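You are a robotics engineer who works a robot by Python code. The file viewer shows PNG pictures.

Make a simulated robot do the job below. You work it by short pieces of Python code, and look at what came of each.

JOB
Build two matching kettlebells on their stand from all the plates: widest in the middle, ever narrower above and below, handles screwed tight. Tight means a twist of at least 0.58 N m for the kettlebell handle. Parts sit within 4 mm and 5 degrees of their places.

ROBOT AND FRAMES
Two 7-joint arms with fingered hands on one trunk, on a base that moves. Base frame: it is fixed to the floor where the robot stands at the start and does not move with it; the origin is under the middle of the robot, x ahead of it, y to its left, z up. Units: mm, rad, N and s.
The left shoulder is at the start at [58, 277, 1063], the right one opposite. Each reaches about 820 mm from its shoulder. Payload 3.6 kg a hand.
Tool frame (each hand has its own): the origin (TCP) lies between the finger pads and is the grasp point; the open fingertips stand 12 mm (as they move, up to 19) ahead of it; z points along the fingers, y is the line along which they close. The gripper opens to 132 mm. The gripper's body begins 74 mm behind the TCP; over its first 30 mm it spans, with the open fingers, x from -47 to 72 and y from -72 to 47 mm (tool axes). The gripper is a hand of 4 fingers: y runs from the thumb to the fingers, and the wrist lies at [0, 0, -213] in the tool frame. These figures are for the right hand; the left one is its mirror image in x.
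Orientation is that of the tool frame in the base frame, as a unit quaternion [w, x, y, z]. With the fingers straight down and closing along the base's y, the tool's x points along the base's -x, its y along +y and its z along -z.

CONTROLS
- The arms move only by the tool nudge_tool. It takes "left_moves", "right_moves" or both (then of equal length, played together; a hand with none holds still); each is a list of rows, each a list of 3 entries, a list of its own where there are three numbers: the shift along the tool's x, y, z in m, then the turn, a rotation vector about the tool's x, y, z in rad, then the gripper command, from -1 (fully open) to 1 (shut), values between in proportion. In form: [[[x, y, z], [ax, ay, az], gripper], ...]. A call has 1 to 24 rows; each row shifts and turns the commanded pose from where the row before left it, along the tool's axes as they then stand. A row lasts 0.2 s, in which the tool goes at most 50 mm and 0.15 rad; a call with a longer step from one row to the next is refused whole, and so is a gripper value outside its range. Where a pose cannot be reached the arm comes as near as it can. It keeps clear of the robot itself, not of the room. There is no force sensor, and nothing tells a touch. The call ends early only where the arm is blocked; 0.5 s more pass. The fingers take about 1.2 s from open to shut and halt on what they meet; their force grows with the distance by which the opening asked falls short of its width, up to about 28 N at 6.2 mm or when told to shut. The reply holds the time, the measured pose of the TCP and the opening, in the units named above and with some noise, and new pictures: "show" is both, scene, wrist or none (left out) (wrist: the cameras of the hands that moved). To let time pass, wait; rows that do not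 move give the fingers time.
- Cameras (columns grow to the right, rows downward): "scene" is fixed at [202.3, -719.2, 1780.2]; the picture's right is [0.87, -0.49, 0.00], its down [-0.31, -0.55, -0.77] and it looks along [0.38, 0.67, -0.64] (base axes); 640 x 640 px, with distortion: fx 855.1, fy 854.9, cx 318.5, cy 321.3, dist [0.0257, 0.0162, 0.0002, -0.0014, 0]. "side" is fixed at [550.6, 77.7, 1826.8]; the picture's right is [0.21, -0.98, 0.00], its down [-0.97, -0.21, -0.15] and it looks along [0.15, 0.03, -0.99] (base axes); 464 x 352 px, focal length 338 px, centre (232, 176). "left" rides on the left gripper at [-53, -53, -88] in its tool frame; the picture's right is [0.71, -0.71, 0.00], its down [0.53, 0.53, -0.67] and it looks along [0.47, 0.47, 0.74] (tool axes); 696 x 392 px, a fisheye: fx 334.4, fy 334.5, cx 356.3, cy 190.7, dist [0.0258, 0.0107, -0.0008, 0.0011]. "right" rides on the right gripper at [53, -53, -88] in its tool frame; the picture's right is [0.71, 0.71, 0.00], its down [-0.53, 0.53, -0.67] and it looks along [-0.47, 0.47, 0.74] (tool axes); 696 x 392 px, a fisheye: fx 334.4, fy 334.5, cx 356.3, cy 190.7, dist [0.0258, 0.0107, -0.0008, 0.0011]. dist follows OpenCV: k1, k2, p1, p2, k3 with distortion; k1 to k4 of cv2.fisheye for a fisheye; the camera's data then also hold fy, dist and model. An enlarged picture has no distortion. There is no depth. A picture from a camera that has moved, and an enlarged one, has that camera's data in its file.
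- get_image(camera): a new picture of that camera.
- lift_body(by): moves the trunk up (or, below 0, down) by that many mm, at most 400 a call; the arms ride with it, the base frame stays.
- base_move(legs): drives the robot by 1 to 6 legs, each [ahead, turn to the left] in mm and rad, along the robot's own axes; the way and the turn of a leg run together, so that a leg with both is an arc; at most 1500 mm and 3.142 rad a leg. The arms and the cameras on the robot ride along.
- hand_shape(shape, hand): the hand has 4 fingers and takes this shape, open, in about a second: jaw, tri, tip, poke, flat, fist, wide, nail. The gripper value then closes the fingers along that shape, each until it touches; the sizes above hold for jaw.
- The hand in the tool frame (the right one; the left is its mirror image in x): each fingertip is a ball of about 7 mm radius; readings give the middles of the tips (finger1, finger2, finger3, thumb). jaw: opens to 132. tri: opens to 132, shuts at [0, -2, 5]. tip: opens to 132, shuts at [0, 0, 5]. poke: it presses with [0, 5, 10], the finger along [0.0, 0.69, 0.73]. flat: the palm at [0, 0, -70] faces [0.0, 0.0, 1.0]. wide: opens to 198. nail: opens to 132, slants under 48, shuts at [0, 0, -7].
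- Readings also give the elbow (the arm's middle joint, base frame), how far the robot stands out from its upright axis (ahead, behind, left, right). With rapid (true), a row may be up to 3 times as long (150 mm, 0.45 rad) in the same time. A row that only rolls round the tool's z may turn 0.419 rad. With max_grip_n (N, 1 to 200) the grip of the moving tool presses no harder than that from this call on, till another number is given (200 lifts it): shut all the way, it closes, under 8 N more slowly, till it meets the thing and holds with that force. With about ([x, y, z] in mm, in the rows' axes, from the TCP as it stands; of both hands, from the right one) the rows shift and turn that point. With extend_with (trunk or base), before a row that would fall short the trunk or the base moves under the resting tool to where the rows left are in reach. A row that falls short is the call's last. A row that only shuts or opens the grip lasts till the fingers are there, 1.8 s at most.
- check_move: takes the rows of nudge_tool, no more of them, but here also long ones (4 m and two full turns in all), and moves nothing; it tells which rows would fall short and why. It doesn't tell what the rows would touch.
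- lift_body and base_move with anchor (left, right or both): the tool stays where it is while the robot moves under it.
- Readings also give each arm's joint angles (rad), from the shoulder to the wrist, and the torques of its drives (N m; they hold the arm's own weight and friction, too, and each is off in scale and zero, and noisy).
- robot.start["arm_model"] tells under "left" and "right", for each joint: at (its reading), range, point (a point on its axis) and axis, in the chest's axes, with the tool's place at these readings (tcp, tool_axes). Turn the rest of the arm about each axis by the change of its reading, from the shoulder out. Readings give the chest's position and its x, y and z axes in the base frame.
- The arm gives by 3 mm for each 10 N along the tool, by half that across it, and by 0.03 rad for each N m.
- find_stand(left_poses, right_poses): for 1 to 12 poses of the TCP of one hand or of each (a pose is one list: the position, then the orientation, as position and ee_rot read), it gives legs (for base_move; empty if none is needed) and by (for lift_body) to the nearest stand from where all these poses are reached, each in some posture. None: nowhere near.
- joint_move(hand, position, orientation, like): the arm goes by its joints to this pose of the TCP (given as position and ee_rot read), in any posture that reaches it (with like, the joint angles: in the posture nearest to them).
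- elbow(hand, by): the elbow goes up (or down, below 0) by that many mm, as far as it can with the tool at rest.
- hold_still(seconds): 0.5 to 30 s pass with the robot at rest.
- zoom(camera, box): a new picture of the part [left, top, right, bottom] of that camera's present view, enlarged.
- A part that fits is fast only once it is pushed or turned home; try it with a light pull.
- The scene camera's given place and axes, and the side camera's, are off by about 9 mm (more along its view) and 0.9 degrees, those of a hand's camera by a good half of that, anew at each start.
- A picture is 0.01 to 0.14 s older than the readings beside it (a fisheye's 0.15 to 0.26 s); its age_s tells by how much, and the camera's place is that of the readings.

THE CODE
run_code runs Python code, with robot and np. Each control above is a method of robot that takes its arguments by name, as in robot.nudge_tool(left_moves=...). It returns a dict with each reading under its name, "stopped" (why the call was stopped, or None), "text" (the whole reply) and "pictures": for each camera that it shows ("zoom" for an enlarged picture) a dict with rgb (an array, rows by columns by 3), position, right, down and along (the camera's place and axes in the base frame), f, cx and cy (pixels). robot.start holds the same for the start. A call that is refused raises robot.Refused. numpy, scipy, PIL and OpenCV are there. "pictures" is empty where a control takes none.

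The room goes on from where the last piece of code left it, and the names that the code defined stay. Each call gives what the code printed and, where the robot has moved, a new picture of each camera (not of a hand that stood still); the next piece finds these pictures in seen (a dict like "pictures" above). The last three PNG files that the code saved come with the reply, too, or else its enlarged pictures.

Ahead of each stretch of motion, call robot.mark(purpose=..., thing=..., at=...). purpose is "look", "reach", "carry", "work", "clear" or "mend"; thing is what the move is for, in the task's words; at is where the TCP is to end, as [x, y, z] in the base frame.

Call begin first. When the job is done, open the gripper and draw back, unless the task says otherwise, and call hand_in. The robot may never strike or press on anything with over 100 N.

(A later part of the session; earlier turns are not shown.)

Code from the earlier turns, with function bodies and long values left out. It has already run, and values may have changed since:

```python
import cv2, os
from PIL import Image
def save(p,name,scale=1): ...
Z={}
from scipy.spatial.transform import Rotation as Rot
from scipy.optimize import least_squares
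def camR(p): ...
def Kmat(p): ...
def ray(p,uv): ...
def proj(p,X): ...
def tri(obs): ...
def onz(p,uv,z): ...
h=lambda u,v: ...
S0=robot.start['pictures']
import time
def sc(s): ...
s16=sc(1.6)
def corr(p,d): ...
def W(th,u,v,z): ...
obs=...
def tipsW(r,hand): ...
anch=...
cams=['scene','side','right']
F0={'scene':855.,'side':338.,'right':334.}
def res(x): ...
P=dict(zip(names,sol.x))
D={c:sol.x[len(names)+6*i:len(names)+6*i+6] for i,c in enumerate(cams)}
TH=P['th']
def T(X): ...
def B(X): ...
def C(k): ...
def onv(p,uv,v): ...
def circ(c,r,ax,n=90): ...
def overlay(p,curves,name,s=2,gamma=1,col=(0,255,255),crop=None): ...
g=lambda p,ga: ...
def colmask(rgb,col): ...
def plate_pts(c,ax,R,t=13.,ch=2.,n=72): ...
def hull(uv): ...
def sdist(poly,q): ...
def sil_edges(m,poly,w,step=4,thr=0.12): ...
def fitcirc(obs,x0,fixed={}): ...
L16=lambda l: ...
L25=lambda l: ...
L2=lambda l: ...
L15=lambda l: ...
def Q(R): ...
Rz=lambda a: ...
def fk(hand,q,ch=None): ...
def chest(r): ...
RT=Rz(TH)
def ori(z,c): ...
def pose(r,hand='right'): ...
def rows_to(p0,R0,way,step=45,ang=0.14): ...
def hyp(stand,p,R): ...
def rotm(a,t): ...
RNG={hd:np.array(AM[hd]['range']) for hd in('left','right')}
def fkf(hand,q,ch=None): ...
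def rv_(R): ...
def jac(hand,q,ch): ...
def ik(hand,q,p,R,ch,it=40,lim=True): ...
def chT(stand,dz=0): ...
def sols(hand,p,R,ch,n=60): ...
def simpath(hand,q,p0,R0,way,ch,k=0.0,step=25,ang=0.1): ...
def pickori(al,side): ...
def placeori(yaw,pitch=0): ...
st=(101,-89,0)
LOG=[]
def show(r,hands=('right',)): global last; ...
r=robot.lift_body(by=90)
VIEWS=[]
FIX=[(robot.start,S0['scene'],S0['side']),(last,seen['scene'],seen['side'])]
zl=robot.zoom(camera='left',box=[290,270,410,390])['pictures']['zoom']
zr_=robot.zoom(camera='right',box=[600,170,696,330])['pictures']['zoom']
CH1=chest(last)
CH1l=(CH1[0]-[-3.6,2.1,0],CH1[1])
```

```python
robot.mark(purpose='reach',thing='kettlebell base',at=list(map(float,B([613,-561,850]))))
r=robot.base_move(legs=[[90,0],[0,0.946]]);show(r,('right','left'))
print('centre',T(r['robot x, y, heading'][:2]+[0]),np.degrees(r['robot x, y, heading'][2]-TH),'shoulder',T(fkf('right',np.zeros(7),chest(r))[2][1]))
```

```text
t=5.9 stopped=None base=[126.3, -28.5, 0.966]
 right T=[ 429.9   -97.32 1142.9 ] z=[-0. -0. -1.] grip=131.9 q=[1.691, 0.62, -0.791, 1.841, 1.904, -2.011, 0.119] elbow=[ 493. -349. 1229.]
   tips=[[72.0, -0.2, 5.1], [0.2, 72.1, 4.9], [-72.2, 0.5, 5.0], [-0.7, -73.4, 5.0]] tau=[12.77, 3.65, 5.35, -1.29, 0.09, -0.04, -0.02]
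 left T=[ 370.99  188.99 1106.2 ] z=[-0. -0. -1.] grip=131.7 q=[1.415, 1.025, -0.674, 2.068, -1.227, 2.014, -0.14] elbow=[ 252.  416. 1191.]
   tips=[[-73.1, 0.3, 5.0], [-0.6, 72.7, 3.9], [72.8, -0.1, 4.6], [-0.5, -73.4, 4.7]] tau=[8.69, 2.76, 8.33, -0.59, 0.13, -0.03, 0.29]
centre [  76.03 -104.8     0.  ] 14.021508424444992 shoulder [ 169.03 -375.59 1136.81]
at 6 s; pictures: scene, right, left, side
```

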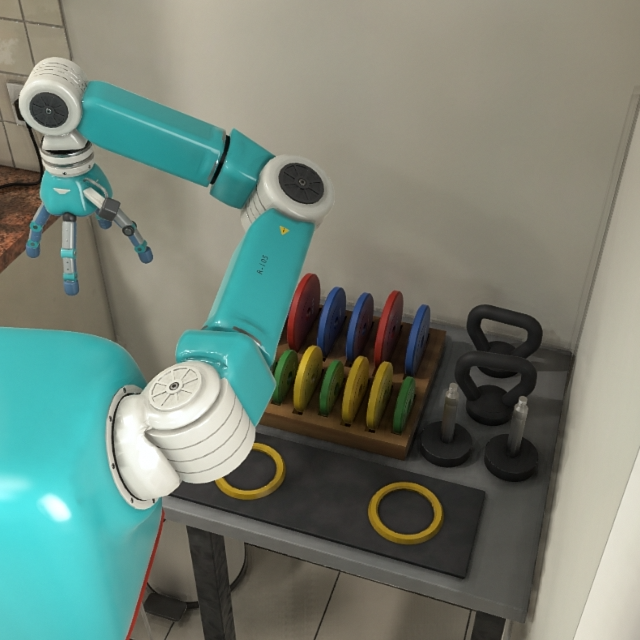

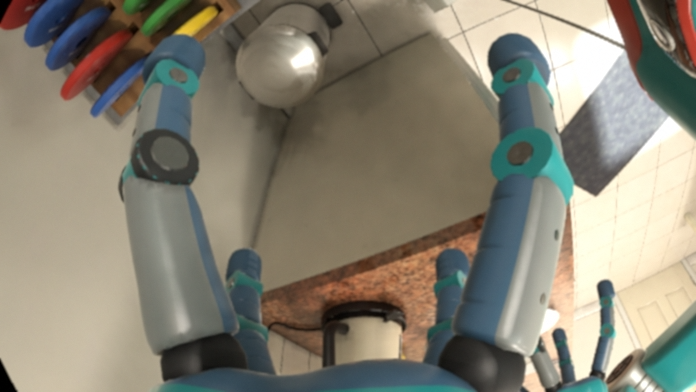

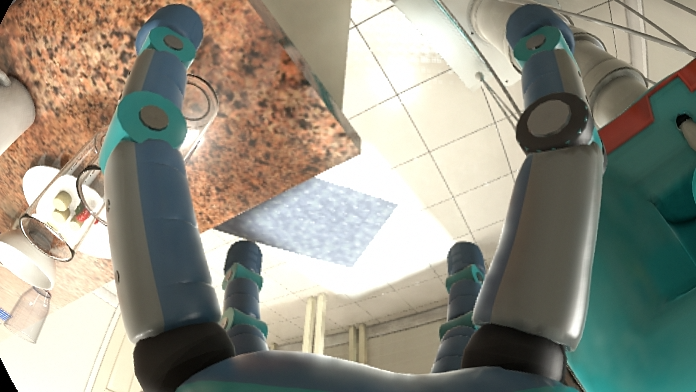

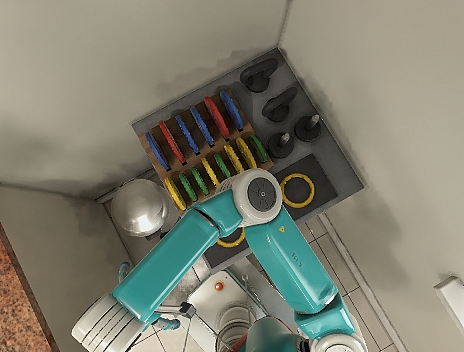

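```python
VIEWS.append((last,seen['right']));FIX.append((last,seen['scene'],seen['side']))
def slerp(R0,R1,t): return R0@Rot.from_rotvec(Rot.from_matrix(R0.T@R1).as_rotvec()*t).as_matrix()
def WP(p,R,g,v=48,r=0): return dict(p=np.array(p,float),R=R,g=g,v=v,r=r)
ANG=335.
def plan(start,way,acc=24.):
    "table-frame waypoints -> list of (p,R,g) per row; corners blended, speed eased"
    W_=[start]+way;n=len(W_)
    L=[max(np.linalg.norm(b['p']-a['p']),ANG*np.linalg.norm(Rot.from_matrix(a['R'].T@b['R']).as_rotvec()),1e-6) for a,b in zip(W_,W_[1:])]
    at=lambda i,t:(W_[i]['p']+(W_[i+1]['p']-W_[i]['p'])*t,slerp(W_[i]['R'],W_[i+1]['R'],t),W_[i]['g']+(W_[i+1]['g']-W_[i]['g'])*t)
    mix=lambda a,b,t:(a[0]+(b[0]-a[0])*t,slerp(a[1],b[1],t),a[2]+(b[2]-a[2])*t)
    fa=[0 if i==0 else min(W_[i]['r']/L[i],.5) for i in range(n-1)];fb=[0 if i==n-2 else min(W_[i+1]['r']/L[i],.5 if fa[i]>0 else .9) for i in range(n-1)]
    S=[at(0,0)];V=[W_[1]['v']]
    for i in range(n-1):
        m=int(max(2,L[i]*(1-fa[i]-fb[i])/3))
        for t in np.linspace(fa[i],1-fb[i],m+1)[1:]: S.append(at(i,t));V.append(W_[i+1]['v'])
        if i<n-2 and fb[i]>0:
            a,b,c=at(i,1-fb[i]),at(i,1),at(i+1,fa[i+1])
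            for t in np.linspace(0,1,21)[1:]: S.append(mix(mix(a,b,t),mix(b,c,t),t));V.append(W_[i+1]['v']*(1-t)+W_[i+2]['v']*t)
    ds=np.array([max(np.linalg.norm(b[0]-a[0]),ANG*np.linalg.norm(rv_(a[1].T@b[1])),1e-6) for a,b in zip(S,S[1:])]);V=np.array(V,float)
    V[0]=min(V[0],6);V[-1]=min(V[-1],5)
    for i in range(len(ds)): V[i+1]=min(V[i+1],np.sqrt(V[i]**2+2*acc*ds[i]))
    for i in range(len(ds)-1,-1,-1): V[i]=min(V[i],np.sqrt(V[i+1]**2+2*acc*ds[i]))
    tt=np.r_[0,np.cumsum(ds/((V[1:]+V[:-1])/2))];N=int(np.ceil(tt[-1]));out=[]
    for t in np.linspace(0,tt[-1],N+1)[1:]:
        i=min(np.searchsorted(tt,t,'right')-1,len(ds)-1);out.append(mix(S[i],S[i+1],min(1,(t-tt[i])/(tt[i+1]-tt[i]))))
    return out
def torows(start,pts):
    p,R=start['p'],start['R'];rows=[]
    for p1,R1,g1 in pts:
        rows.append([list(map(float,R.T@(p1-p)/1000)),list(map(float,Rot.from_matrix(R.T@R1).as_rotvec())),float(np.clip(g1,-1,1))]);p,R=p1,R1
    return rows
def poseT(r,hand='right'): p,R=pose(r,hand);return T(p),RT.T@R
def chestT(r): c=chest(r);return T(c[0]),RT.T@c[1]
CMD={}
def sync(hand,g=None):
    p,R=poseT(last,hand);CMD[hand]=WP(p,R,CMD[hand]['g'] if g is None else g)
sync('right',-1);sync('left',-1)
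def mark(purpose,thing,p): robot.mark(purpose=purpose,thing=thing,at=[round(float(x),1) for x in B(p)])
def check(way,hand='right',start=None,acc=24.):
    st=start or CMD[hand];pts=plan(st,way,acc);rows=torows(st,pts)
    if start is None:
        rr=rows if len(rows)<=24 else torows(st,pts[::-1][::int(np.ceil(len(pts)/24))][::-1])
        print(len(rows),'rows:',robot.check_move(**{hand+'_moves':rr})['text'].split('\n')[0])
    return pts
def sim(pts,hand='right',q=None,ch=None,every=3):
    q=np.array(last[hand+'_joint angles']) if q is None else q;ch=ch or chestT(last)
    for i,(p,R,g) in enumerate(pts):
        q,ok,P_=ik(hand,q,p,R,ch)
        if i%every==0 or not ok or i==len(pts)-1: print('  ',i,ok,p.round(),q,'elbow',P_[3].round(),'d',round(np.linalg.norm(P_[5]-P_[1])))
    return q
def go(way,hand='right',acc=24.,quiet=False,pre=[],post=[],**kw):
    global last
    st=CMD[hand];pts=pre+(plan(st,way,acc) if way else [])+post;rows=torows(st,pts)
    for i in range(0,len(rows),24):
        r=robot.nudge_tool(**{hand+'_moves':rows[i:i+24]},show='both',**kw);last=r
        e=pts[min(i+23,len(pts)-1)];CMD[hand]=WP(*e)
        if r['stopped']: print('STOPPED',r['text']);sync(hand);break
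    if hand=='right' and 'right' in r['pictures']: VIEWS.append((r,r['pictures']['right']))
    p,R=poseT(r,hand)
    if not quiet: show(r,(hand,))
    print('   rows',len(rows),'err',p-CMD[hand]['p'],np.degrees(rv_(R@CMD[hand]['R'].T)))
    LOG.append((hand,dict(CMD[hand]),r));return r
def gval(radial): return 1-2*(2*(radial-7))/132.
Rp=ori([0,0,-1],[-1,0,0])
pts=check([WP([480,-400,1010],ori([0,0,-1],[-1,-.35,0]),-.4,r=80),WP([613,-561,950],Rp,gval(38),r=30),WP([613,-561,842],Rp,gval(38))]);sim(pts)
```

```text
16 rows: every row is in reach
   0 True [ 432. -112. 1136.] [ 1.66  0.66 -0.79  1.88  1.91 -2.01  0.14] elbow [ 495. -363. 1219.] d 401
   3 True [ 451. -228. 1086.] [ 1.39  1.02 -0.7   2.17  1.92 -1.96  0.24] elbow [ 473. -491. 1180.] d 332
   6 True [ 473. -350. 1032.] [ 0.99  1.47 -0.55  2.28  1.85 -1.8   0.09] elbow [ 378. -614. 1172.] d 305
   9 True [ 532. -463.  987.] [ 0.66  1.72 -0.53  2.03  1.76 -1.56 -0.19] elbow [ 312. -651. 1196.] d 368
   12 True [ 611. -558.  939.] [ 0.65  1.58 -0.61  1.55  1.63 -1.55 -0.39] elbow [ 334. -644. 1157.] d 469
   15 True [ 613. -561.  842.] [ 0.55  1.46 -0.68  1.49  1.52 -1.37 -0.4 ] elbow [ 341. -639. 1113.] d 481
at 6 s; pictures: scene, side
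```

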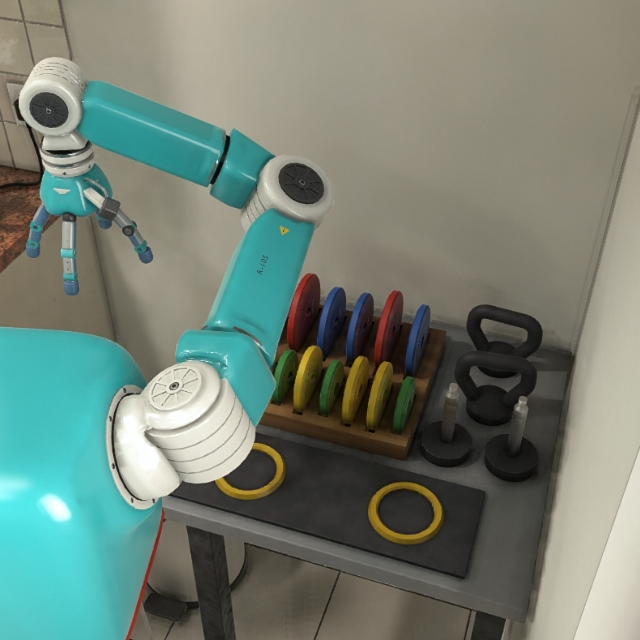

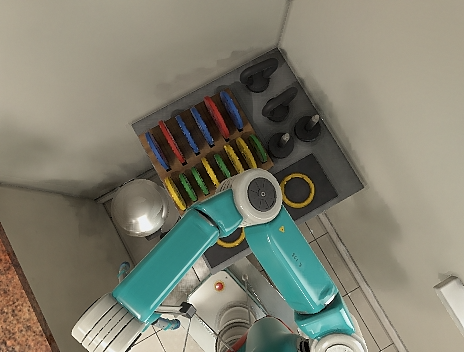

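```python
mark('reach','kettlebell base',[613,-561,842])
r=go([WP([520,-375,1015],ori([0,0,-1],[-1,-.35,0]),-.4)]);FIX.append((r,r['pictures']['scene'],r['pictures'].get('side')));print(list(r['pictures']))
Zm=robot.zoom(camera='right',box=[170,0,540,370])['pictures']['zoom'];ZV=[(r,Zm)]
if r['stopped'] is None and T(r['right_elbow'])[1]>-640:
    r=go([WP([613,-561,935],Rp,gval(38))])
    Zm2=robot.zoom(camera='right',box=[170,0,540,370])['pictures']['zoom'];ZV.append((r,Zm2))
    save(Zm,'a.png',1.6);save(Zm2,'b.png',1.6)
```

```text
t=8.7 stopped=None base=[126.2, -28.5, 0.966]
 right T=[ 515.85 -374.37 1016.9 ] z=[-0.   -0.01 -1.  ] grip=90.3 q=[1.321, 1.611, -1.077, 2.143, 1.831, -1.574, -0.026] elbow=[ 359. -618. 1224.]
   tips=[[53.0, 0.0, 5.0], [0.0, 52.8, 4.6], [-54.0, -0.1, 4.5], [-0.2, -52.9, 5.6]] tau=[8.45, 4.25, 5.46, -1.0, 0.02, -0.06, 0.06]
 extra: {"right joints allow a turn about the tool's z of": [2.967, -2.967]}
   rows 9 err [-4.15  0.63  1.9 ] [-0.35  0.09  0.01]
['scene', 'right']
t=10.6 stopped=None base=[126.2, -28.4, 0.966]
 right T=[ 610.66 -559.88  938.2 ] z=[ 0. -0. -1.] grip=57.9 q=[1.108, 1.688, -1.246, 1.567, 1.784, -1.361, -0.415] elbow=[ 335. -635. 1207.]
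   tips=[[35.1, 0.9, 5.1], [0.3, 34.8, 5.7], [-36.2, -0.4, 4.9], [-0.3, -36.2, 4.8]] tau=[8.67, 7.98, 5.68, -1.56, -0.11, -0.19, 0.08]
 extra: {"right joints allow a turn about the tool's z of": [3.316, -2.443]}
   rows 7 err [-2.34  1.12  3.2 ] [-0.08 -0.08 -0.11]
at 11 s; pictures: scene, right, side, a.png, b.png
```

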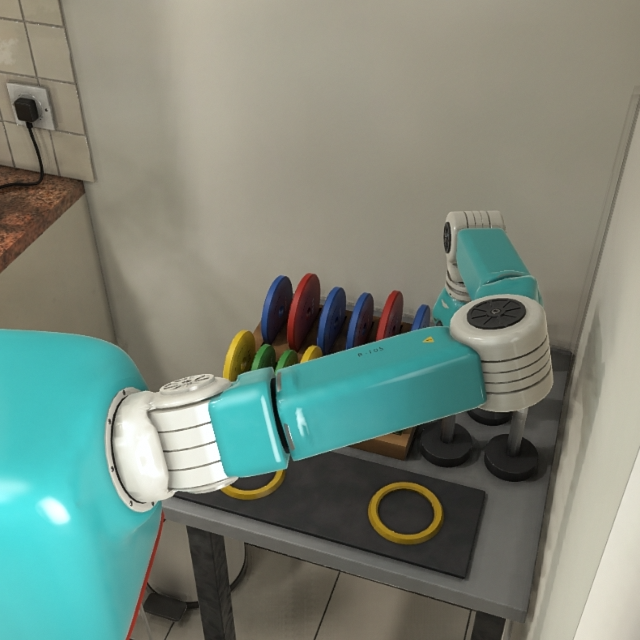

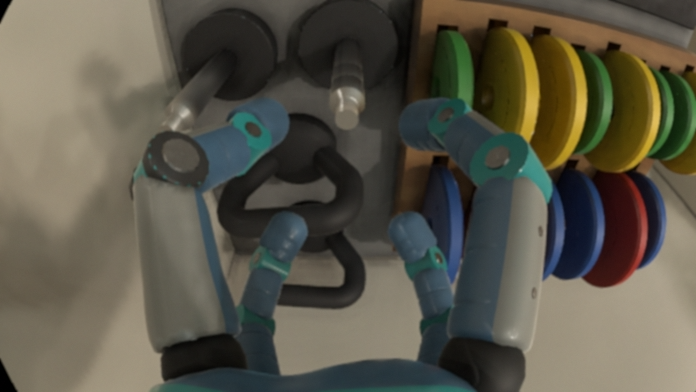

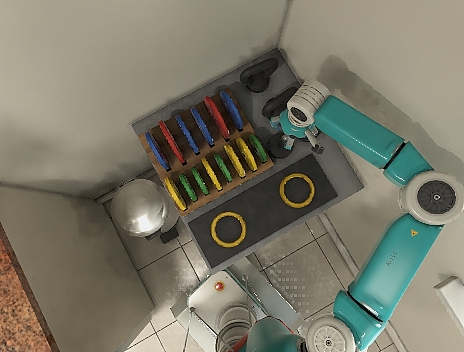

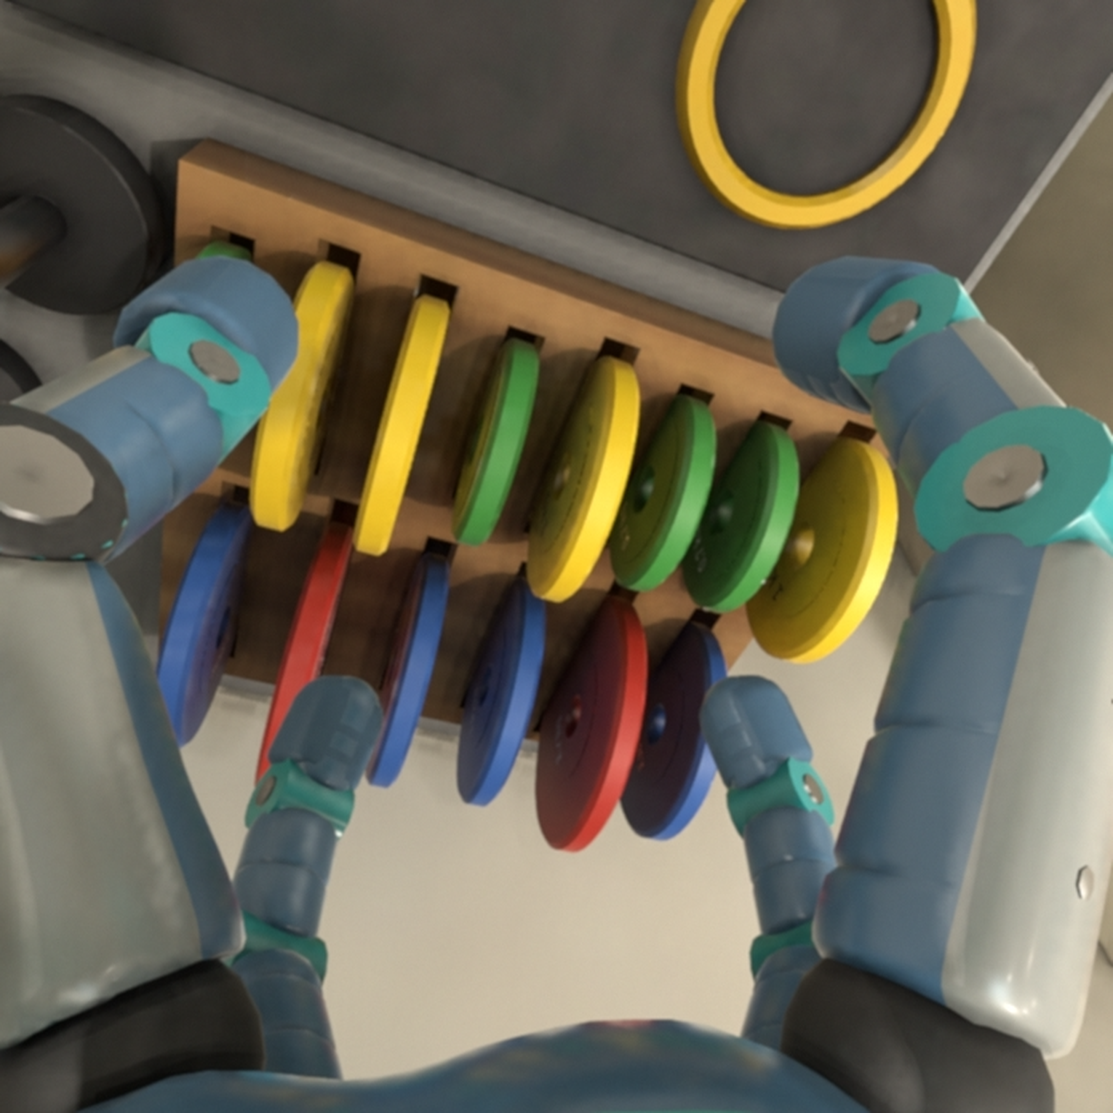

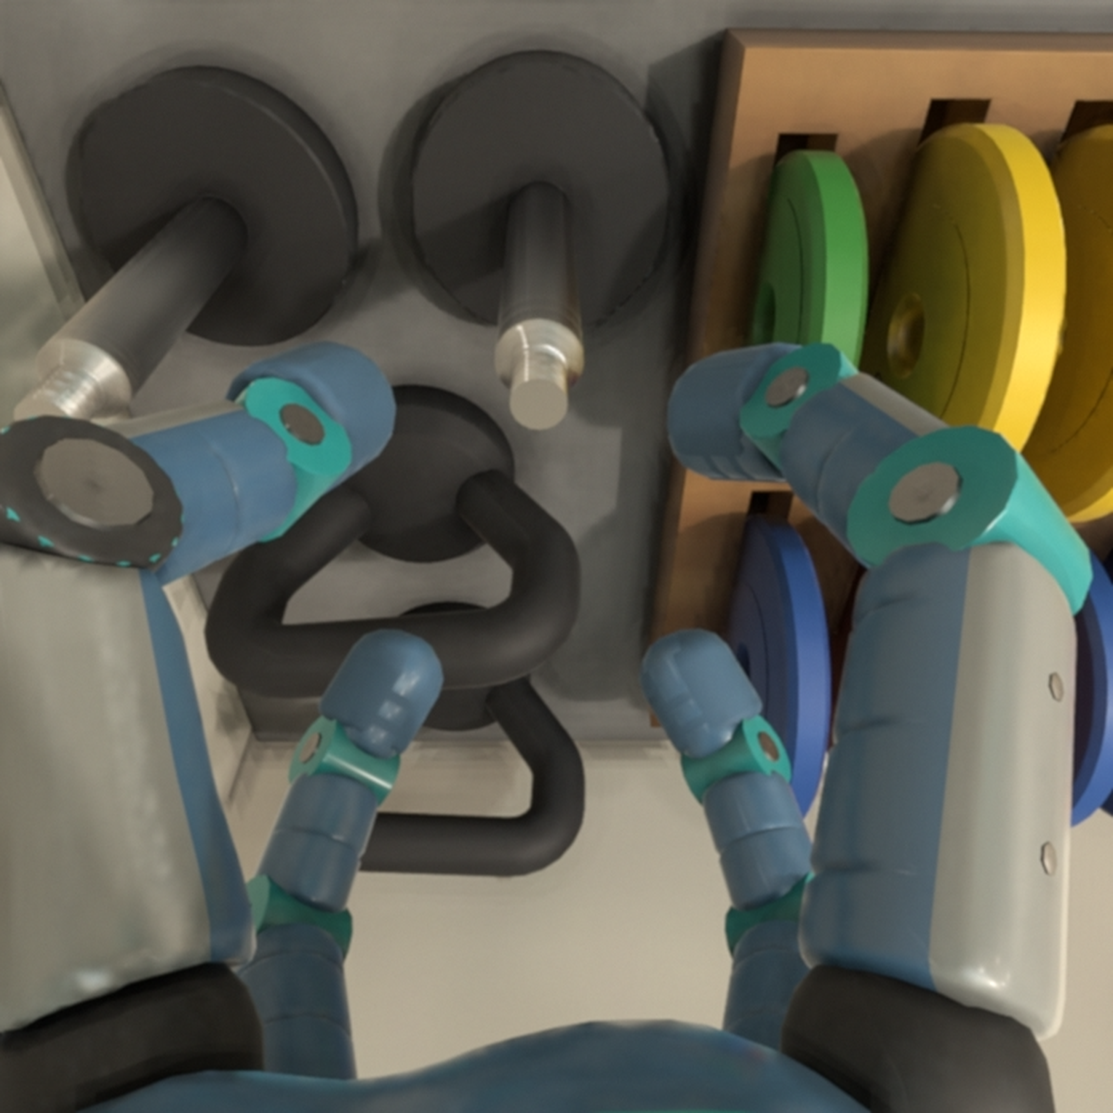

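```python
def corrH(p,d):
    "d in camera axes: rotvec, shift"
    q=dict(p);R0_=camR(p);R=R0_@Rot.from_rotvec(d[:3]).as_matrix()
    q['right'],q['down'],q['along']=R.T;q['position']=p['position']+R0_@d[3:];return q
a_,b_=ZV[0][1],ZV[1][1]
slots_a=[((229,231),(254,240)),((328,243),(361,254)),((421,275),(458,287)),((510,327),(547,339)),((604,337),(638,350)),((682,385),(715,397)),((762,412),(792,423)),((847,421),(877,432))]
slots_0=[((333,700),(376,702)),((440,688),(485,689)),((552,692),(595,693)),((663,712),(706,713)),((774,700),(816,701)),((879,719),(922,720)),((986,724),(1029,725)),((1094,713),(1138,714))]
colsF='GYYGYGGY'
X0=dict(P);X0.update(sv0=-485,sp=41,sw=16,suG=591,suY=582,suB=715,suR=707,bv0=-472,bp=52.3)
OB=[]  # (cam, picture, uv, fn(P)->table point, sigma px at native scale, view id)
for c,p,uv,a,b,z in obs: OB.append((c,p,uv,(lambda a,b,z:lambda P:(P[a],P[b],P[z]))(a,b,z),0.6,0))
def slot(i,s): return lambda P:(P['su'+colsF[i]],P['sv0']+i*P['sp']+s*P['sw']/2,P['zr'])
colsB='BRBBRB'
def slotb(i,s): return lambda P:(P['su'+colsB[i]],P['bv0']+i*P['bp']+s*P['sw']/2,P['zr'])
pt=lambda a,b,z:(lambda P:(P[a],P[b],P[z]))
for i in range(8):
    for k,s in enumerate((-1,1)):
        OB.append(('right',Z['r_all'],h(*slots_0[i][k]),slot(i,s),0.35,0))
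        if (i,k)!=(0,0): OB.append(('right',a_,s16(*slots_a[i][k]),slot(i,s),0.45,1))
for uv,f in [((180,160),pt('ru0','rv0','zr')),((207,140),pt('ru0','rv0','zt')),((333,500),slotb(1,-1)),((358,507),slotb(1,1)),((428,537),slotb(2,-1)),((455,544),slotb(2,1)),((697,611),slotb(5,-1)),((721,619),slotb(5,1))]: OB.append(('right',a_,s16(*uv),f,0.45,1))
for uv,f in [((742,46),pt('ru0','rv0','zr')),((729,29),pt('ru0','rv0','zt')),((779,134),slot(0,-1)),((839,134),slot(0,1)),((931,99),slot(1,-1)),((991,100),slot(1,1)),((1077,101),slot(2,-1)),((751,492),slotb(0,-1)),((792,491),slotb(0,1)),((539,404),pt('pAu','pAv','zp')),((651,725),pt('ru1','rv0','zr'))]: OB.append(('right',b_,s16(*uv),f,0.45,2))
for uv,f in [((945,893),slotb(4,1)),((1062,908),slotb(5,1)),((826,900),slotb(3,1))]: OB.append(('right',Z['r_all'],h(*uv),f,0.35,0))
for uv,f in [((181,829),slot(7,1)),((236,851),slot(7,-1)),((335,850),slot(6,1)),((396,864),slot(6,-1)),((483,884),slot(5,1)),((543,899),slot(5,-1)),((621,946),slot(4,1)),((684,961),slot(4,-1)),((783,958),slot(3,1)),((848,973),slot(3,-1))]: OB.append(('scene',Z['sc_p1'],s16(*uv),f,0.5,0))
# ring L outer edge and post discs as circles
CIR=[('right',a_,L16([(697,2),(677,90),(692,162),(735,212),(800,229),(870,207),(930,160),(965,85),(977,5)]),lambda P:(P['gu'],P['gvL'],P['zm']+1,P['gR']),1),
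('right',b_,L16([(412,205),(432,115),(480,68),(540,51),(610,74),(655,135),(667,195),(650,265),(600,318),(470,315),(428,268)]),lambda P:(P['pAu'],P['pAv'],P['zt']+19,40),2),
('scene',Z['sc_mat'],L15([(122,400),(150,480),(220,530),(300,544),(400,515),(453,425)]),lambda P:(P['gu'],P['gvR'],P['zm']+1,P['gR']),0)]
X0['gR']=56.;X0['gvR']=-535
NM=list(X0);NV=6
def unpack(x):
    P=dict(zip(NM,x));o=len(NM);D={c:x[o+6*i:o+6*i+6] for i,c in enumerate(cams)};o+=18
    return P,D,x[o:o+6*NV].reshape(NV,6)
def camof(c,p,D,E,vid): return corrH(p,D[c]+E[vid]) if c=='right' else corr(p,D[c])
def res2(x):
    P,D,E=unpack(x);r=[];cache={}
    def cm(c,p,vid):
        if id(p) not in cache: cache[id(p)]=camof(c,p,D,E,vid)
        return cache[id(p)]
    G={}
    for c,p,uv,f,sg,vid in OB: G.setdefault(id(p),[c,p,vid,[],[],[]]);G[id(p)][3].append(W(P['th'],*f(P)));G[id(p)][4].append(uv);G[id(p)][5].append(sg)
    for c,p,vid,X,uv,sg in G.values(): r+=list(((proj(cm(c,p,vid),np.array(X))-np.array(uv))*F0[c]/p['f']/np.array(sg)[:,None]).ravel())
    for c,p,uv,X in anch: r+=list((proj(cm(c,p,0),X)-uv)*F0[c]/p['f']/1.2)
    for c,p,uvs,f,vid in CIR:
        u,v,z,rad=f(P);r+=list((np.linalg.norm(onz(cm(c,p,vid),np.array(uvs),z)[:,:2]-W(P['th'],u,v,0)[:2],axis=1)-rad)/0.6)
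    for c in cams:
        s=0.55 if c=='right' else 1
        r+=list(D[c][:3]/(0.009*s))+list(D[c][3:]/(6*s))
    r+=list((E/[.0015,.0015,.0015,.5,.5,.5]).ravel())
    return np.array(r)
sol2=least_squares(res2,np.r_[[X0[n] for n in NM],D['scene'],D['side'],np.zeros(6+6*NV)],loss='soft_l1',x_scale='jac')
P2,D2,E2=unpack(sol2.x)
print({k:round(float(v),4 if k=='th' else 1) for k,v in P2.items()});print({c:(np.degrees(d[:3]),d[3:]) for c,d in D2.items()});print(np.c_[np.degrees(E2[:3,:3]),E2[:3,3:]]);rr=res2(sol2.x);print(rr.round(1))
cov=np.linalg.inv(sol2.jac.T@sol2.jac);print(dict(zip(NM,np.sqrt(np.diag(cov)).round(1))),np.sqrt(np.diag(cov))[len(NM)+12:len(NM)+18])
```

```text
{'th': 0.7204, 'zt': 742.2, 'tu0': 362.5, 'tu1': 913.4, 'tv0': -726.2, 'tv1': -172.5, 'zm': 747.4, 'mu0': 383.7, 'mu1': 541.2, 'mv0': -637.5, 'mv1': -181.8, 'zr': 773.7, 'ru0': 566.9, 'ru1': 856.9, 'rv0': -506.1, 'rv1': -177.8, 'gu': 463.2, 'gvL': -285.0, 'gvR': -533.6, 'zg': 749.9, 'pAu': 612.2, 'pAv': -560.8, 'pBu': 616.0, 'pBv': -663.0, 'zp': 882.2, 'sv0': -484.5, 'sp': 40.8, 'sw': 16.1, 'suG': 587.7, 'suY': 578.8, 'suB': 712.4, 'suR': 705.1, 'bv0': -471.9, 'bp': 51.9, 'gR': 55.8}
{'scene': (array([-0.17,  0.31, -0.44]), array([-5.11, -0.15, -5.42])), 'side': (array([-0.06,  0.38, -0.16]), array([  0.45,   5.17, -10.76])), 'right': (array([ 0.13,  0.53, -0.01]), array([ 1.33, -3.66, -5.49]))}
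[[-0.02 -0.02  0.01 -0.01  0.25 -0.13]
 [ 0.1  -0.04 -0.05 -0.26 -0.05  0.19]
 [-0.03  0.7   0.04  0.32 -0.26 -0.12]]
[-1.  -0.3  0.1  1.7 -0.4 -1.   0.7 -0.1 -0.1  0.4  0.2  0.2  0.1 -0.2 -0.   1.1  0.4  0.2 -0.3  0.1 -0.4  0.6  0.3  2.  -0.8  0.2 -0.1  1.3  0.2  0.5 -0.2
 -1.1  0.5 -1.3  0.  -0.6 -0.5 -0.1 -0.4 -0.4  0.1  0.1  0.2 -0.7  0.3 -0.3 -1.5 -0.  -0.8  0.4  0.5  0.1  0.1  0.5  0.4 -0.4 -0.2 -0.   1.1 -0.3 -0.   0.1
  0.6  0.7  0.9 -0.4 -0.4 -0.2  0.4 -0.9  0.2  0.9 -0.4  1.6 -0.5  0.9  0.1 -0.2 -0.1 -0.1 -0.3 -0.  -0.6 -0.2 -0.2  0.1 -0.7 -0.4 -0.2 -0.6  1.1  1.1  2.8
  2.5  0.1  0.8 -0.6  1.6 -1.1  1.5 -0.4 -0.5  0.2 -0.9 -0.6  0.1 -0.  -0.8  0.2 -0.1  1.2  1.1 -6.5 -1.8  0.2  0.8 -0.   0.4  0.9  1.3 -0.7 -0.1 -2.  -0.2
  1.1  1.6  1.2  0.4 -0.4 -0.  -1.3 -1.1 -0.6 -0.1 -0.2 -0.7  0.7  1.   0.1  0.1 -0.2  0.4  0.1 -1.2 -2.8 -1.   3.6  0.5 -0.6 -0.3  2.   0.7 -1.1 -1.8  0.2
 -2.9  2.1  0.5 -4.1 -1.2  0.9 -0.3 -2.4  0.2  1.2  0.2 -1.  -0.2  0.4 -0.3 -0.3  0.3  0.2  1.2 -0.7 -0.8  0.3  0.8 -0.6  2.2  0.1 -0.3  0.9 -0.4 -0.1 -0.4
  0.6  0.2  0.3  0.   0.4 -0.3 -0.6 -0.3  0.9  0.1 -0.5  0.   0.3  0.3 -0.6  0.  -0.5 -0.1 -0.1  0.   0.5 -0.1 -0.4 -0.4 -0.5  0.8  0.3  0.3 -0.9 -0.3 -0.
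  0.1 -0.3  0.1  0.2 -0.3 -0.4  0.2  0.4 -0.3  2.4 -1.6 -0.5  0.   1.   1.9  3.   2.6  0.2 -0.5  0.1  2.   4.2  2.6 -0.4  0.9  0.6 -0.5 -0.2  0.3 -0.3  0.6
 -0.8 -0.9 -0.  -0.9 -0.1  0.7 -0.3  0.1  0.9 -1.8  0.4  1.9 -0.   0.4 -1.1 -1.7 -0.3 -0.3  0.1 -0.   0.5 -0.3  1.1 -0.5 -0.6 -0.5 -0.1  0.4 -0.4  8.2  0.5
  0.6 -0.5 -0.2  0.   0.   0.   0.   0.   0.   0.   0.   0.   0.   0.   0.   0.   0.   0.   0.   0.   0. ]
{'th': np.float64(0.0), 'zt': np.float64(1.7), 'tu0': np.float64(1.6), 'tu1': np.float64(2.8), 'tv0': np.float64(2.0), 'tv1': np.float64(1.8), 'zm': np.float64(1.6), 'mu0': np.float64(1.8), 'mu1': np.float64(1.9), 'mv0': np.float64(1.8), 'mv1': np.float64(1.7), 'zr': np.float64(1.5), 'ru0': np.float64(1.6), 'ru1': np.float64(2.4), 'rv0': np.float64(1.6), 'rv1': np.float64(1.9), 'gu': np.float64(1.5), 'gvL': np.float64(1.6), 'gvR': np.float64(1.6), 'zg': np.float64(2.3), 'pAu': np.float64(1.7), 'pAv': np.float64(1.6), 'pBu': np.float64(2.0), 'pBv': np.float64(1.9), 'zp': np.float64(1.7), 'sv0': np.float64(1.6), 'sp': np.float64(0.1), 'sw': np.float64(0.2), 'suG': np.float64(1.6), 'suY': np.float64(1.6), 'suB': np.float64(1.8), 'suR': np.float64(1.9), 'bv0': np.float64(1.6), 'bp': np.float64(0.2), 'gR': np.float64(0.2)} [0.   0.   0.   1.35 1.32 1.59]
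at 11 s; pictures: none, as the robot has not moved
```

```python
for r_,z in ZV:
    print({k:v for k,v in z.items() if k!='rgb'});print({k:v for k,v in r_['pictures']['right'].items() if k in('position','right','down','along')});print(r_['right_position'],r_['right_ee_rot'])
print({k:v for k,v in Z['r_all'].items() if k!='rgb'})
# check zoom vs fisheye consistency
def rewarp(src,dst):
    hh,ww=dst['rgb'].shape[:2];uu,vv=np.meshgrid(np.arange(ww),np.arange(hh));d=ray(dst,np.c_[uu.ravel(),vv.ravel()])
    m=proj(src,src['position']+d*1000).reshape(hh,ww,2).astype(np.float32);return cv2.remap(src['rgb'],m[...,0],m[...,1],cv2.INTER_CUBIC)
for r_,z in ZV+[(robot.start,Z['r_all'])]:
    w=rewarp(r_['pictures']['right'],z);ga=cv2.cvtColor(w,cv2.COLOR_RGB2GRAY);gb=cv2.cvtColor(z['rgb'],cv2.COLOR_RGB2GRAY)
    fl=cv2.calcOpticalFlowFarneback(ga,gb,None,.5,3,41,5,7,1.5,0)
    print([np.median(fl[y:y+200,x:x+200].reshape(-1,2),0).round(2) for y in(30,300) for x in (30,250,470)])
```

```text
{'position': array([ 598.2,   -6.7, 1103.9]), 'right': array([-0.87,  0.49, -0.  ]), 'down': array([0.36, 0.65, 0.67]), 'along': array([ 0.33,  0.58, -0.74]), 'f': 506.0, 'cx': 350.9, 'cy': 361.1, 'age_s': 0.186}
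{'position': array([ 598.2,   -6.7, 1103.9]), 'right': array([-0.87,  0.49, -0.  ]), 'down': array([0.36, 0.65, 0.67]), 'along': array([ 0.33,  0.58, -0.74])}
[634.6, 59.5, 1016.9] [0.001, -0.136, 0.991, -0.003]
{'position': array([ 773. ,  -68. , 1026.4]), 'right': array([-0.66,  0.75,  0.  ]), 'down': array([0.56, 0.49, 0.67]), 'along': array([ 0.5 ,  0.44, -0.74]), 'f': 506.0, 'cx': 350.9, 'cy': 361.1, 'age_s': 0.178}
{'position': array([ 773. ,  -68. , 1026.4]), 'right': array([-0.66,  0.75,  0.  ]), 'down': array([0.56, 0.49, 0.67]), 'along': array([ 0.5 ,  0.44, -0.74])}
[828.3, -17.2, 938.2] [0.001, 0.033, 0.999, 0.0]
{'position': array([ 293.1, -131.1, 1141.1]), 'right': array([-0.71,  0.71,  0.  ]), 'down': array([0.53, 0.53, 0.67]), 'along': array([ 0.47,  0.47, -0.74]), 'f': 764.4, 'cx': 483.3, 'cy': 232.4, 'age_s': 0.2}
[array([0.29, 0.39], dtype=float32), array([0.14, 0.16], dtype=float32), array([0.42, 0.65], dtype=float32), array([0.45, 0.4 ], dtype=float32), array([0.65, 0.57], dtype=float32), array([0.23, 0.28], dtype=float32)]
[array([0.11, 0.01], dtype=float32), array([0.06, 0.01], dtype=float32), array([0.34, 0.11], dtype=float32), array([0.58, 0.29], dtype=float32), array([0.41, 0.5 ], dtype=float32), array([0.12, 0.39], dtype=float32)]
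[array([0.35, 0.18], dtype=float32), array([0.  , 0.05], dtype=float32), array([0.29, 0.19], dtype=float32), array([0.33, 0.12], dtype=float32), array([1.03, 0.61], dtype=float32), array([0.34, 0.07], dtype=float32)]
at 11 s; pictures: none, as the robot has not moved
```

```python
def tile(ims,name,cols=2):
    H=max(i.shape[0] for i in ims);W_=max(i.shape[1] for i in ims);rows=int(np.ceil(len(ims)/cols));o=np.zeros((H*rows,W_*cols,3),np.uint8)
    for k,i in enumerate(ims): o[k//cols*H:k//cols*H+i.shape[0],k%cols*W_:k%cols*W_+i.shape[1]]=i
    Image.fromarray(o).save(name)
def tipcrop(p,X,half=22,s=7,rad=7):
    c=proj(p,X);x0_,y0_=int(c[0])-half,int(c[1])-half
    im=cv2.warpAffine(p['rgb'],np.array([[s,0,-x0_*s],[0,s,-y0_*s]],float),(2*half*s,2*half*s),flags=cv2.INTER_CUBIC)
    rpx=rad*p['f']/((X-p['position'])@p['along'])*s
    cv2.circle(im,tuple(int(v) for v in (c-[x0_,y0_])*s),int(rpx),(255,0,0),1,cv2.LINE_AA);return im
ims=[]
for k,lst in [(0,[('right',0),('right',3),('left',2)]),(1,[('right',0),('right',3),('left',2),('left',1)]),(2,[('right',0),('right',1),('right',2),('right',3)]),(3,[('right',0),('right',1),('right',2),('right',3)])]:
    r_,sc_,_=FIX[k]
    for hd,i in lst: ims.append(tipcrop(corr(sc_,D2['scene']),tipsW(r_,hd)[i]))
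    if len(lst)==3: ims.append(np.zeros_like(ims[0]))
tile(ims,'a.png',4)
```

```text
at 11 s; pictures: a.png
```

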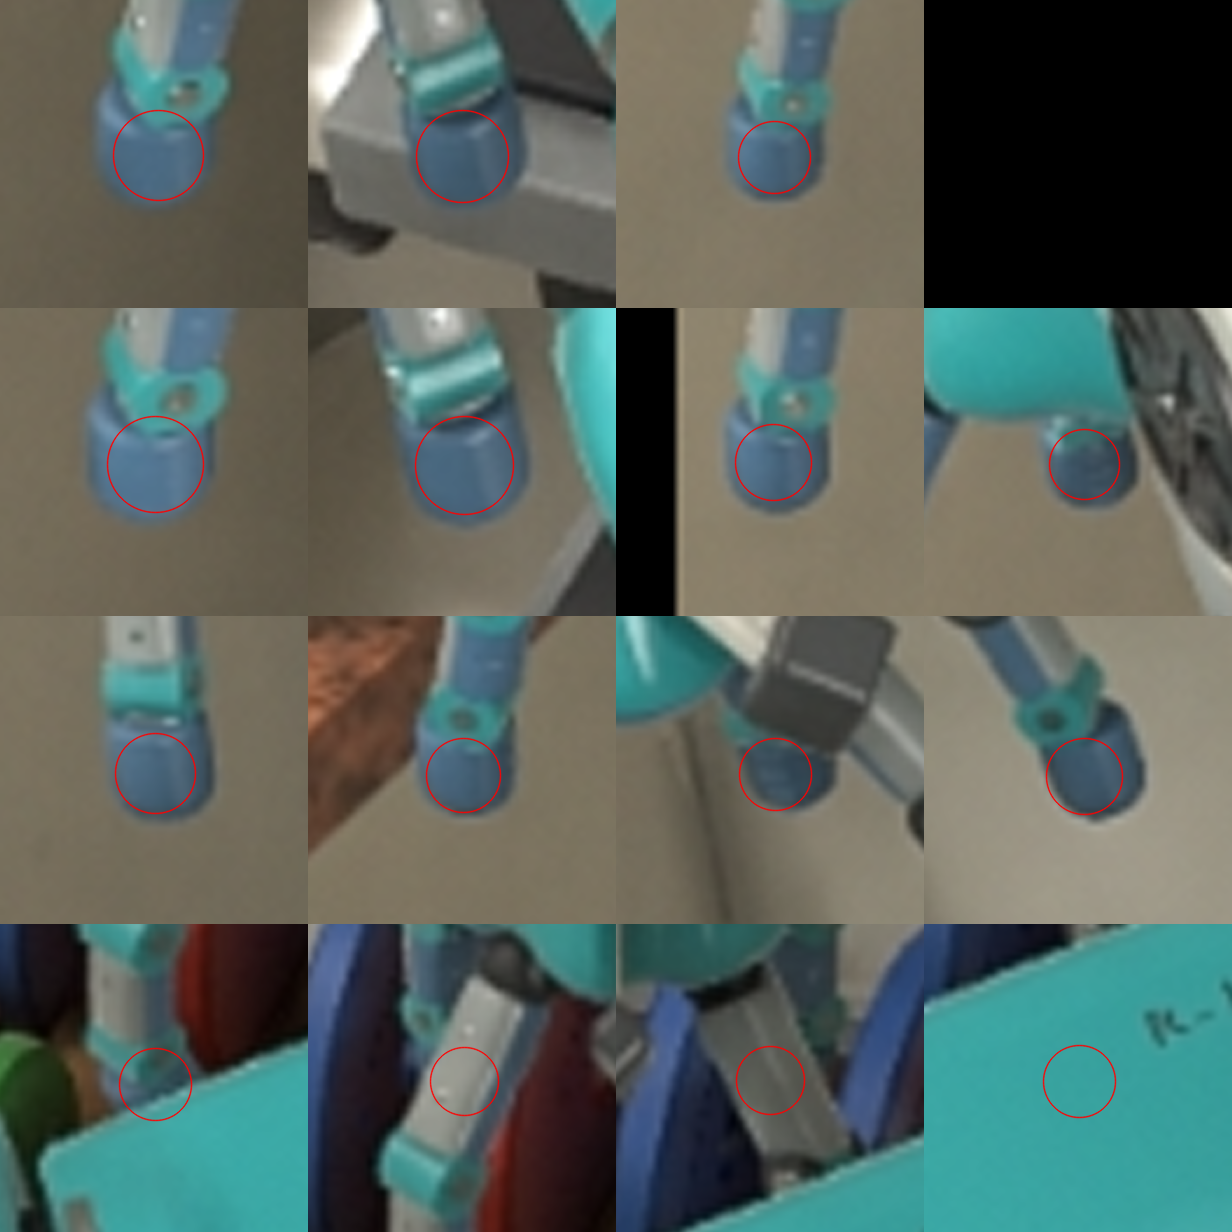

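```python
time.sleep(0.4)
g1=robot.get_image(camera='right');print(g1['text'],list(g1))
z=robot.zoom(camera='right',box=[170,0,540,370])['pictures']['zoom'];print({k:v for k,v in z.items() if k!='rgb'})
ga=cv2.cvtColor(ZV[1][1]['rgb'],cv2.COLOR_RGB2GRAY);gb=cv2.cvtColor(z['rgb'],cv2.COLOR_RGB2GRAY)
fl=cv2.calcOpticalFlowFarneback(ga,gb,None,.5,3,41,5,7,1.5,0);print(fl[80,500],fl[252,337],fl[30,464])
def model_curves(P):
    cur=[]
    for i in range(8):
        for s in(-1,1): cur.append(W(P['th'],*slot(i,s)(P))[None])
    for i in range(6):
        for s in(-1,1): cur.append(W(P['th'],*slotb(i,s)(P))[None])
    for u,v in((P['pAu'],P['pAv']),(P['pBu'],P['pBv'])):
        for zz,rad in((20,40),(20,10),(120,10),(140,6)): cur.append(circ(W(P['th'],u,v,P['zt']+zz),rad,[0,0,1],36))
    for v in(P['gvL'],P['gvR']): cur.append(circ(W(P['th'],P['gu'],v,P['zm']+1),P['gR'],[0,0,1]))
    for a,b in[('ru0','rv0'),('ru0','rv1'),('ru1','rv0'),('ru1','rv1')]: cur.append(np.linspace(W(P['th'],P[a],P[b],P['zt']),W(P['th'],P[a],P[b],P['zr']),8))
    return cur
overlay(corrH(z,D2['right']),model_curves(P2),'a.png',1.6,0.7);overlay(corrH(ZV[0][1],D2['right']),model_curves(P2),'b.png',1.6,0.7)
```

```text
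taken ['stopped', 'text', 'taken', 'pictures']
{'position': array([ 773. ,  -68. , 1026.4]), 'right': array([-0.66,  0.75,  0.  ]), 'down': array([0.56, 0.49, 0.67]), 'along': array([ 0.5 ,  0.44, -0.74]), 'f': 506.0, 'cx': 350.9, 'cy': 361.1, 'age_s': 0.178}
[-0.01 -0.  ] [-0.01  0.  ] [-0.01 -0.02]
at 11 s; pictures: a.png, b.png
```

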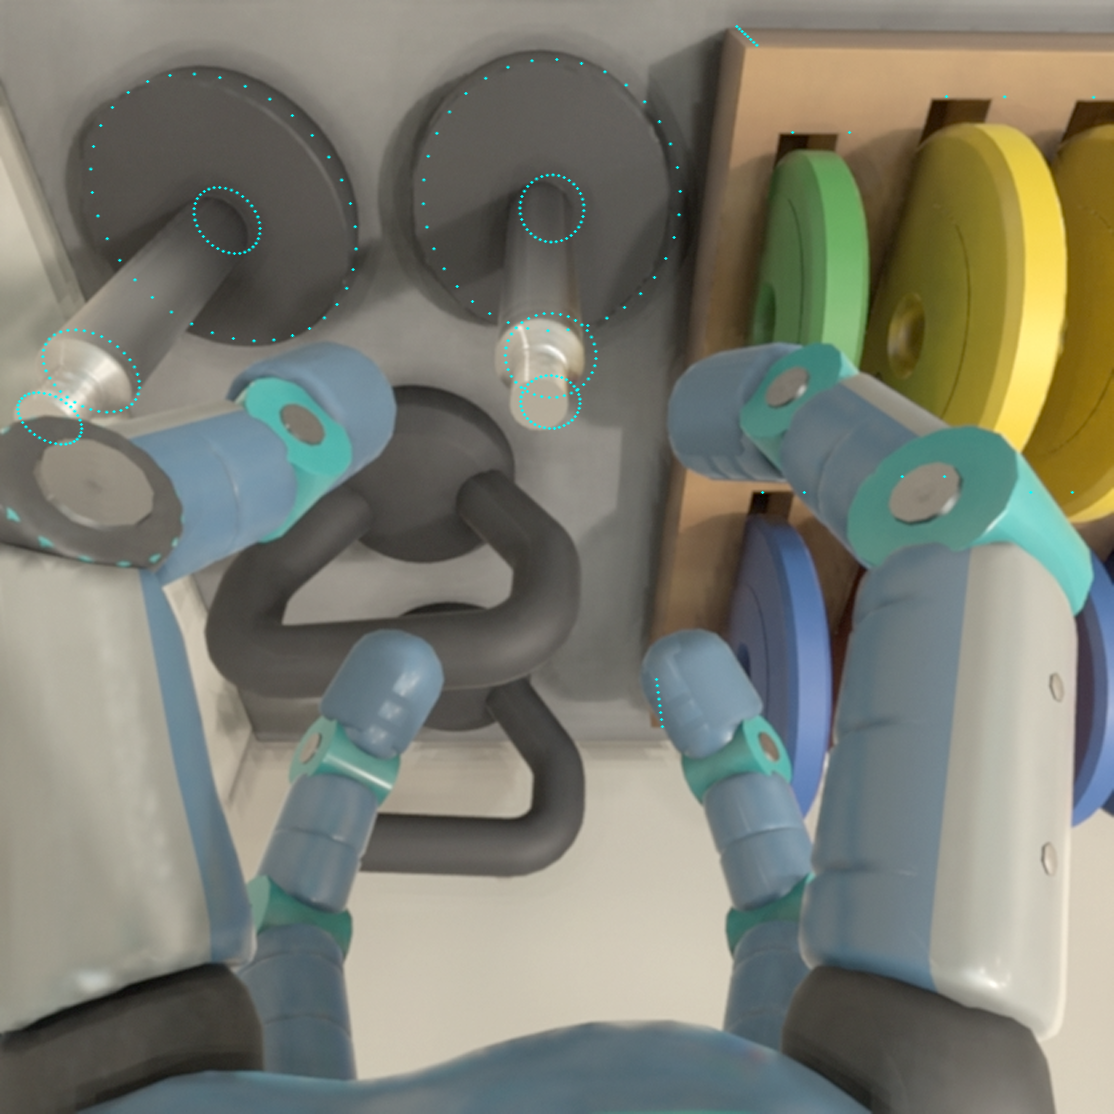

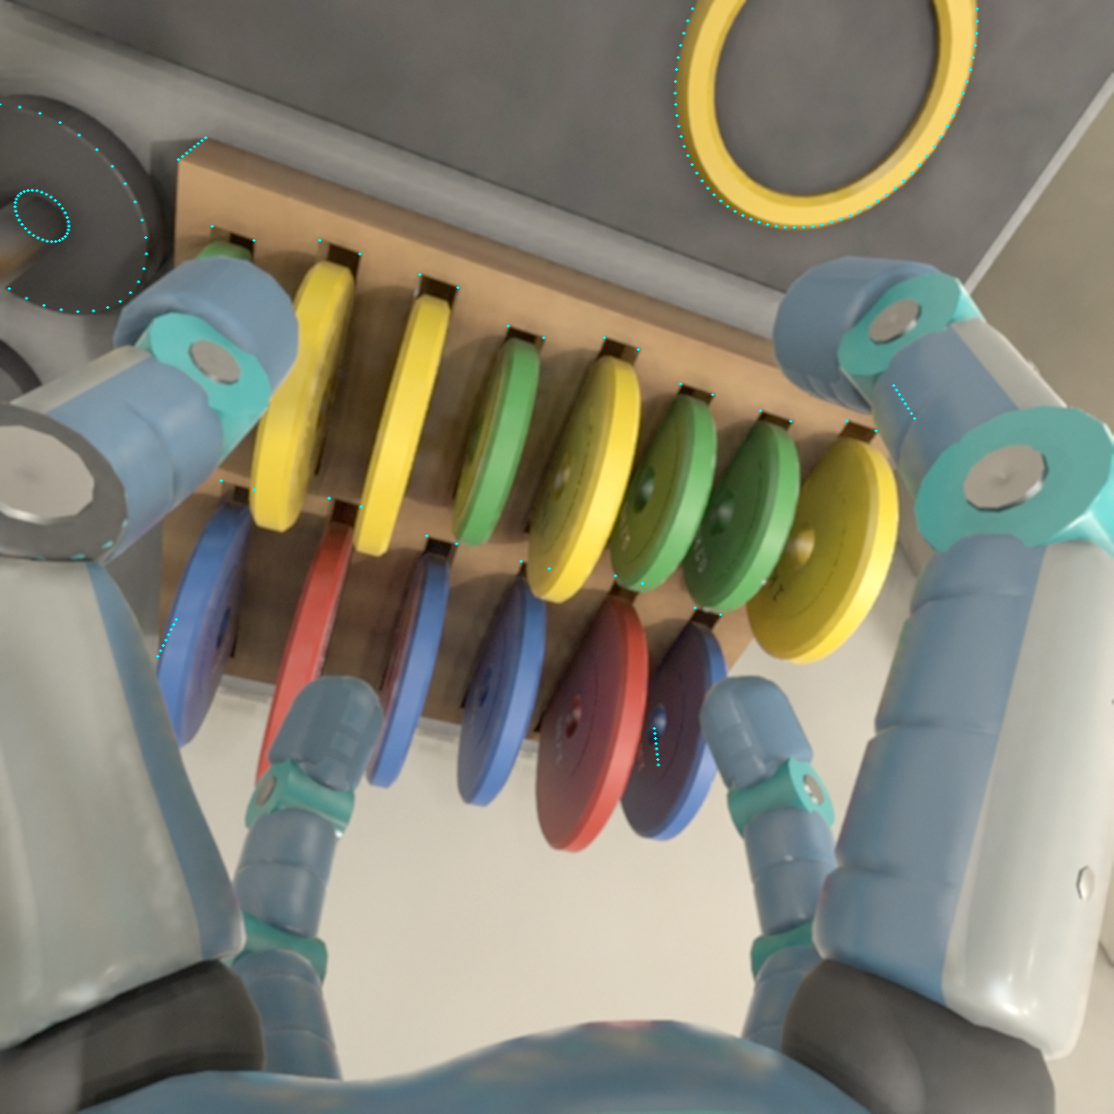

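```python
r=robot.hold_still(seconds=0.5);show(r)
z=robot.zoom(camera='right',box=[170,0,540,370])['pictures']['zoom'];print({k:v for k,v in z.items() if k!='rgb'})
gb=cv2.cvtColor(z['rgb'],cv2.COLOR_RGB2GRAY)
fl=cv2.calcOpticalFlowFarneback(ga,gb,None,.5,3,41,5,7,1.5,0);print(fl[80,500],fl[252,337],fl[30,464])
overlay(corrH(z,D2['right']),model_curves(P2),'a.png',1.6,0.7)
```

```text
t=11.1 stopped=None base=[126.2, -28.4, 0.966]
 right T=[ 610.86 -559.66  938.2 ] z=[ 0. -0. -1.] grip=61.1 q=[1.108, 1.688, -1.246, 1.571, 1.782, -1.361, -0.412] elbow=[ 335. -635. 1207.]
   tips=[[38.3, -0.7, 4.8], [-0.2, 38.3, 5.4], [-38.9, -0.2, 5.0], [0.6, -38.3, 5.0]] tau=[8.39, 8.29, 5.92, -0.92, 0.02, -0.02, 0.03]
{'position': array([ 772.9,  -67.7, 1026.3]), 'right': array([-0.66,  0.75, -0.  ]), 'down': array([0.56, 0.49, 0.67]), 'along': array([ 0.5 ,  0.44, -0.74]), 'f': 506.0, 'cx': 350.9, 'cy': 361.1, 'age_s': 0.191}
[ 3.97 -0.27] [2.58 0.77] [ 3.6  -0.18]
at 11 s; pictures: scene, right, side, a.png
```

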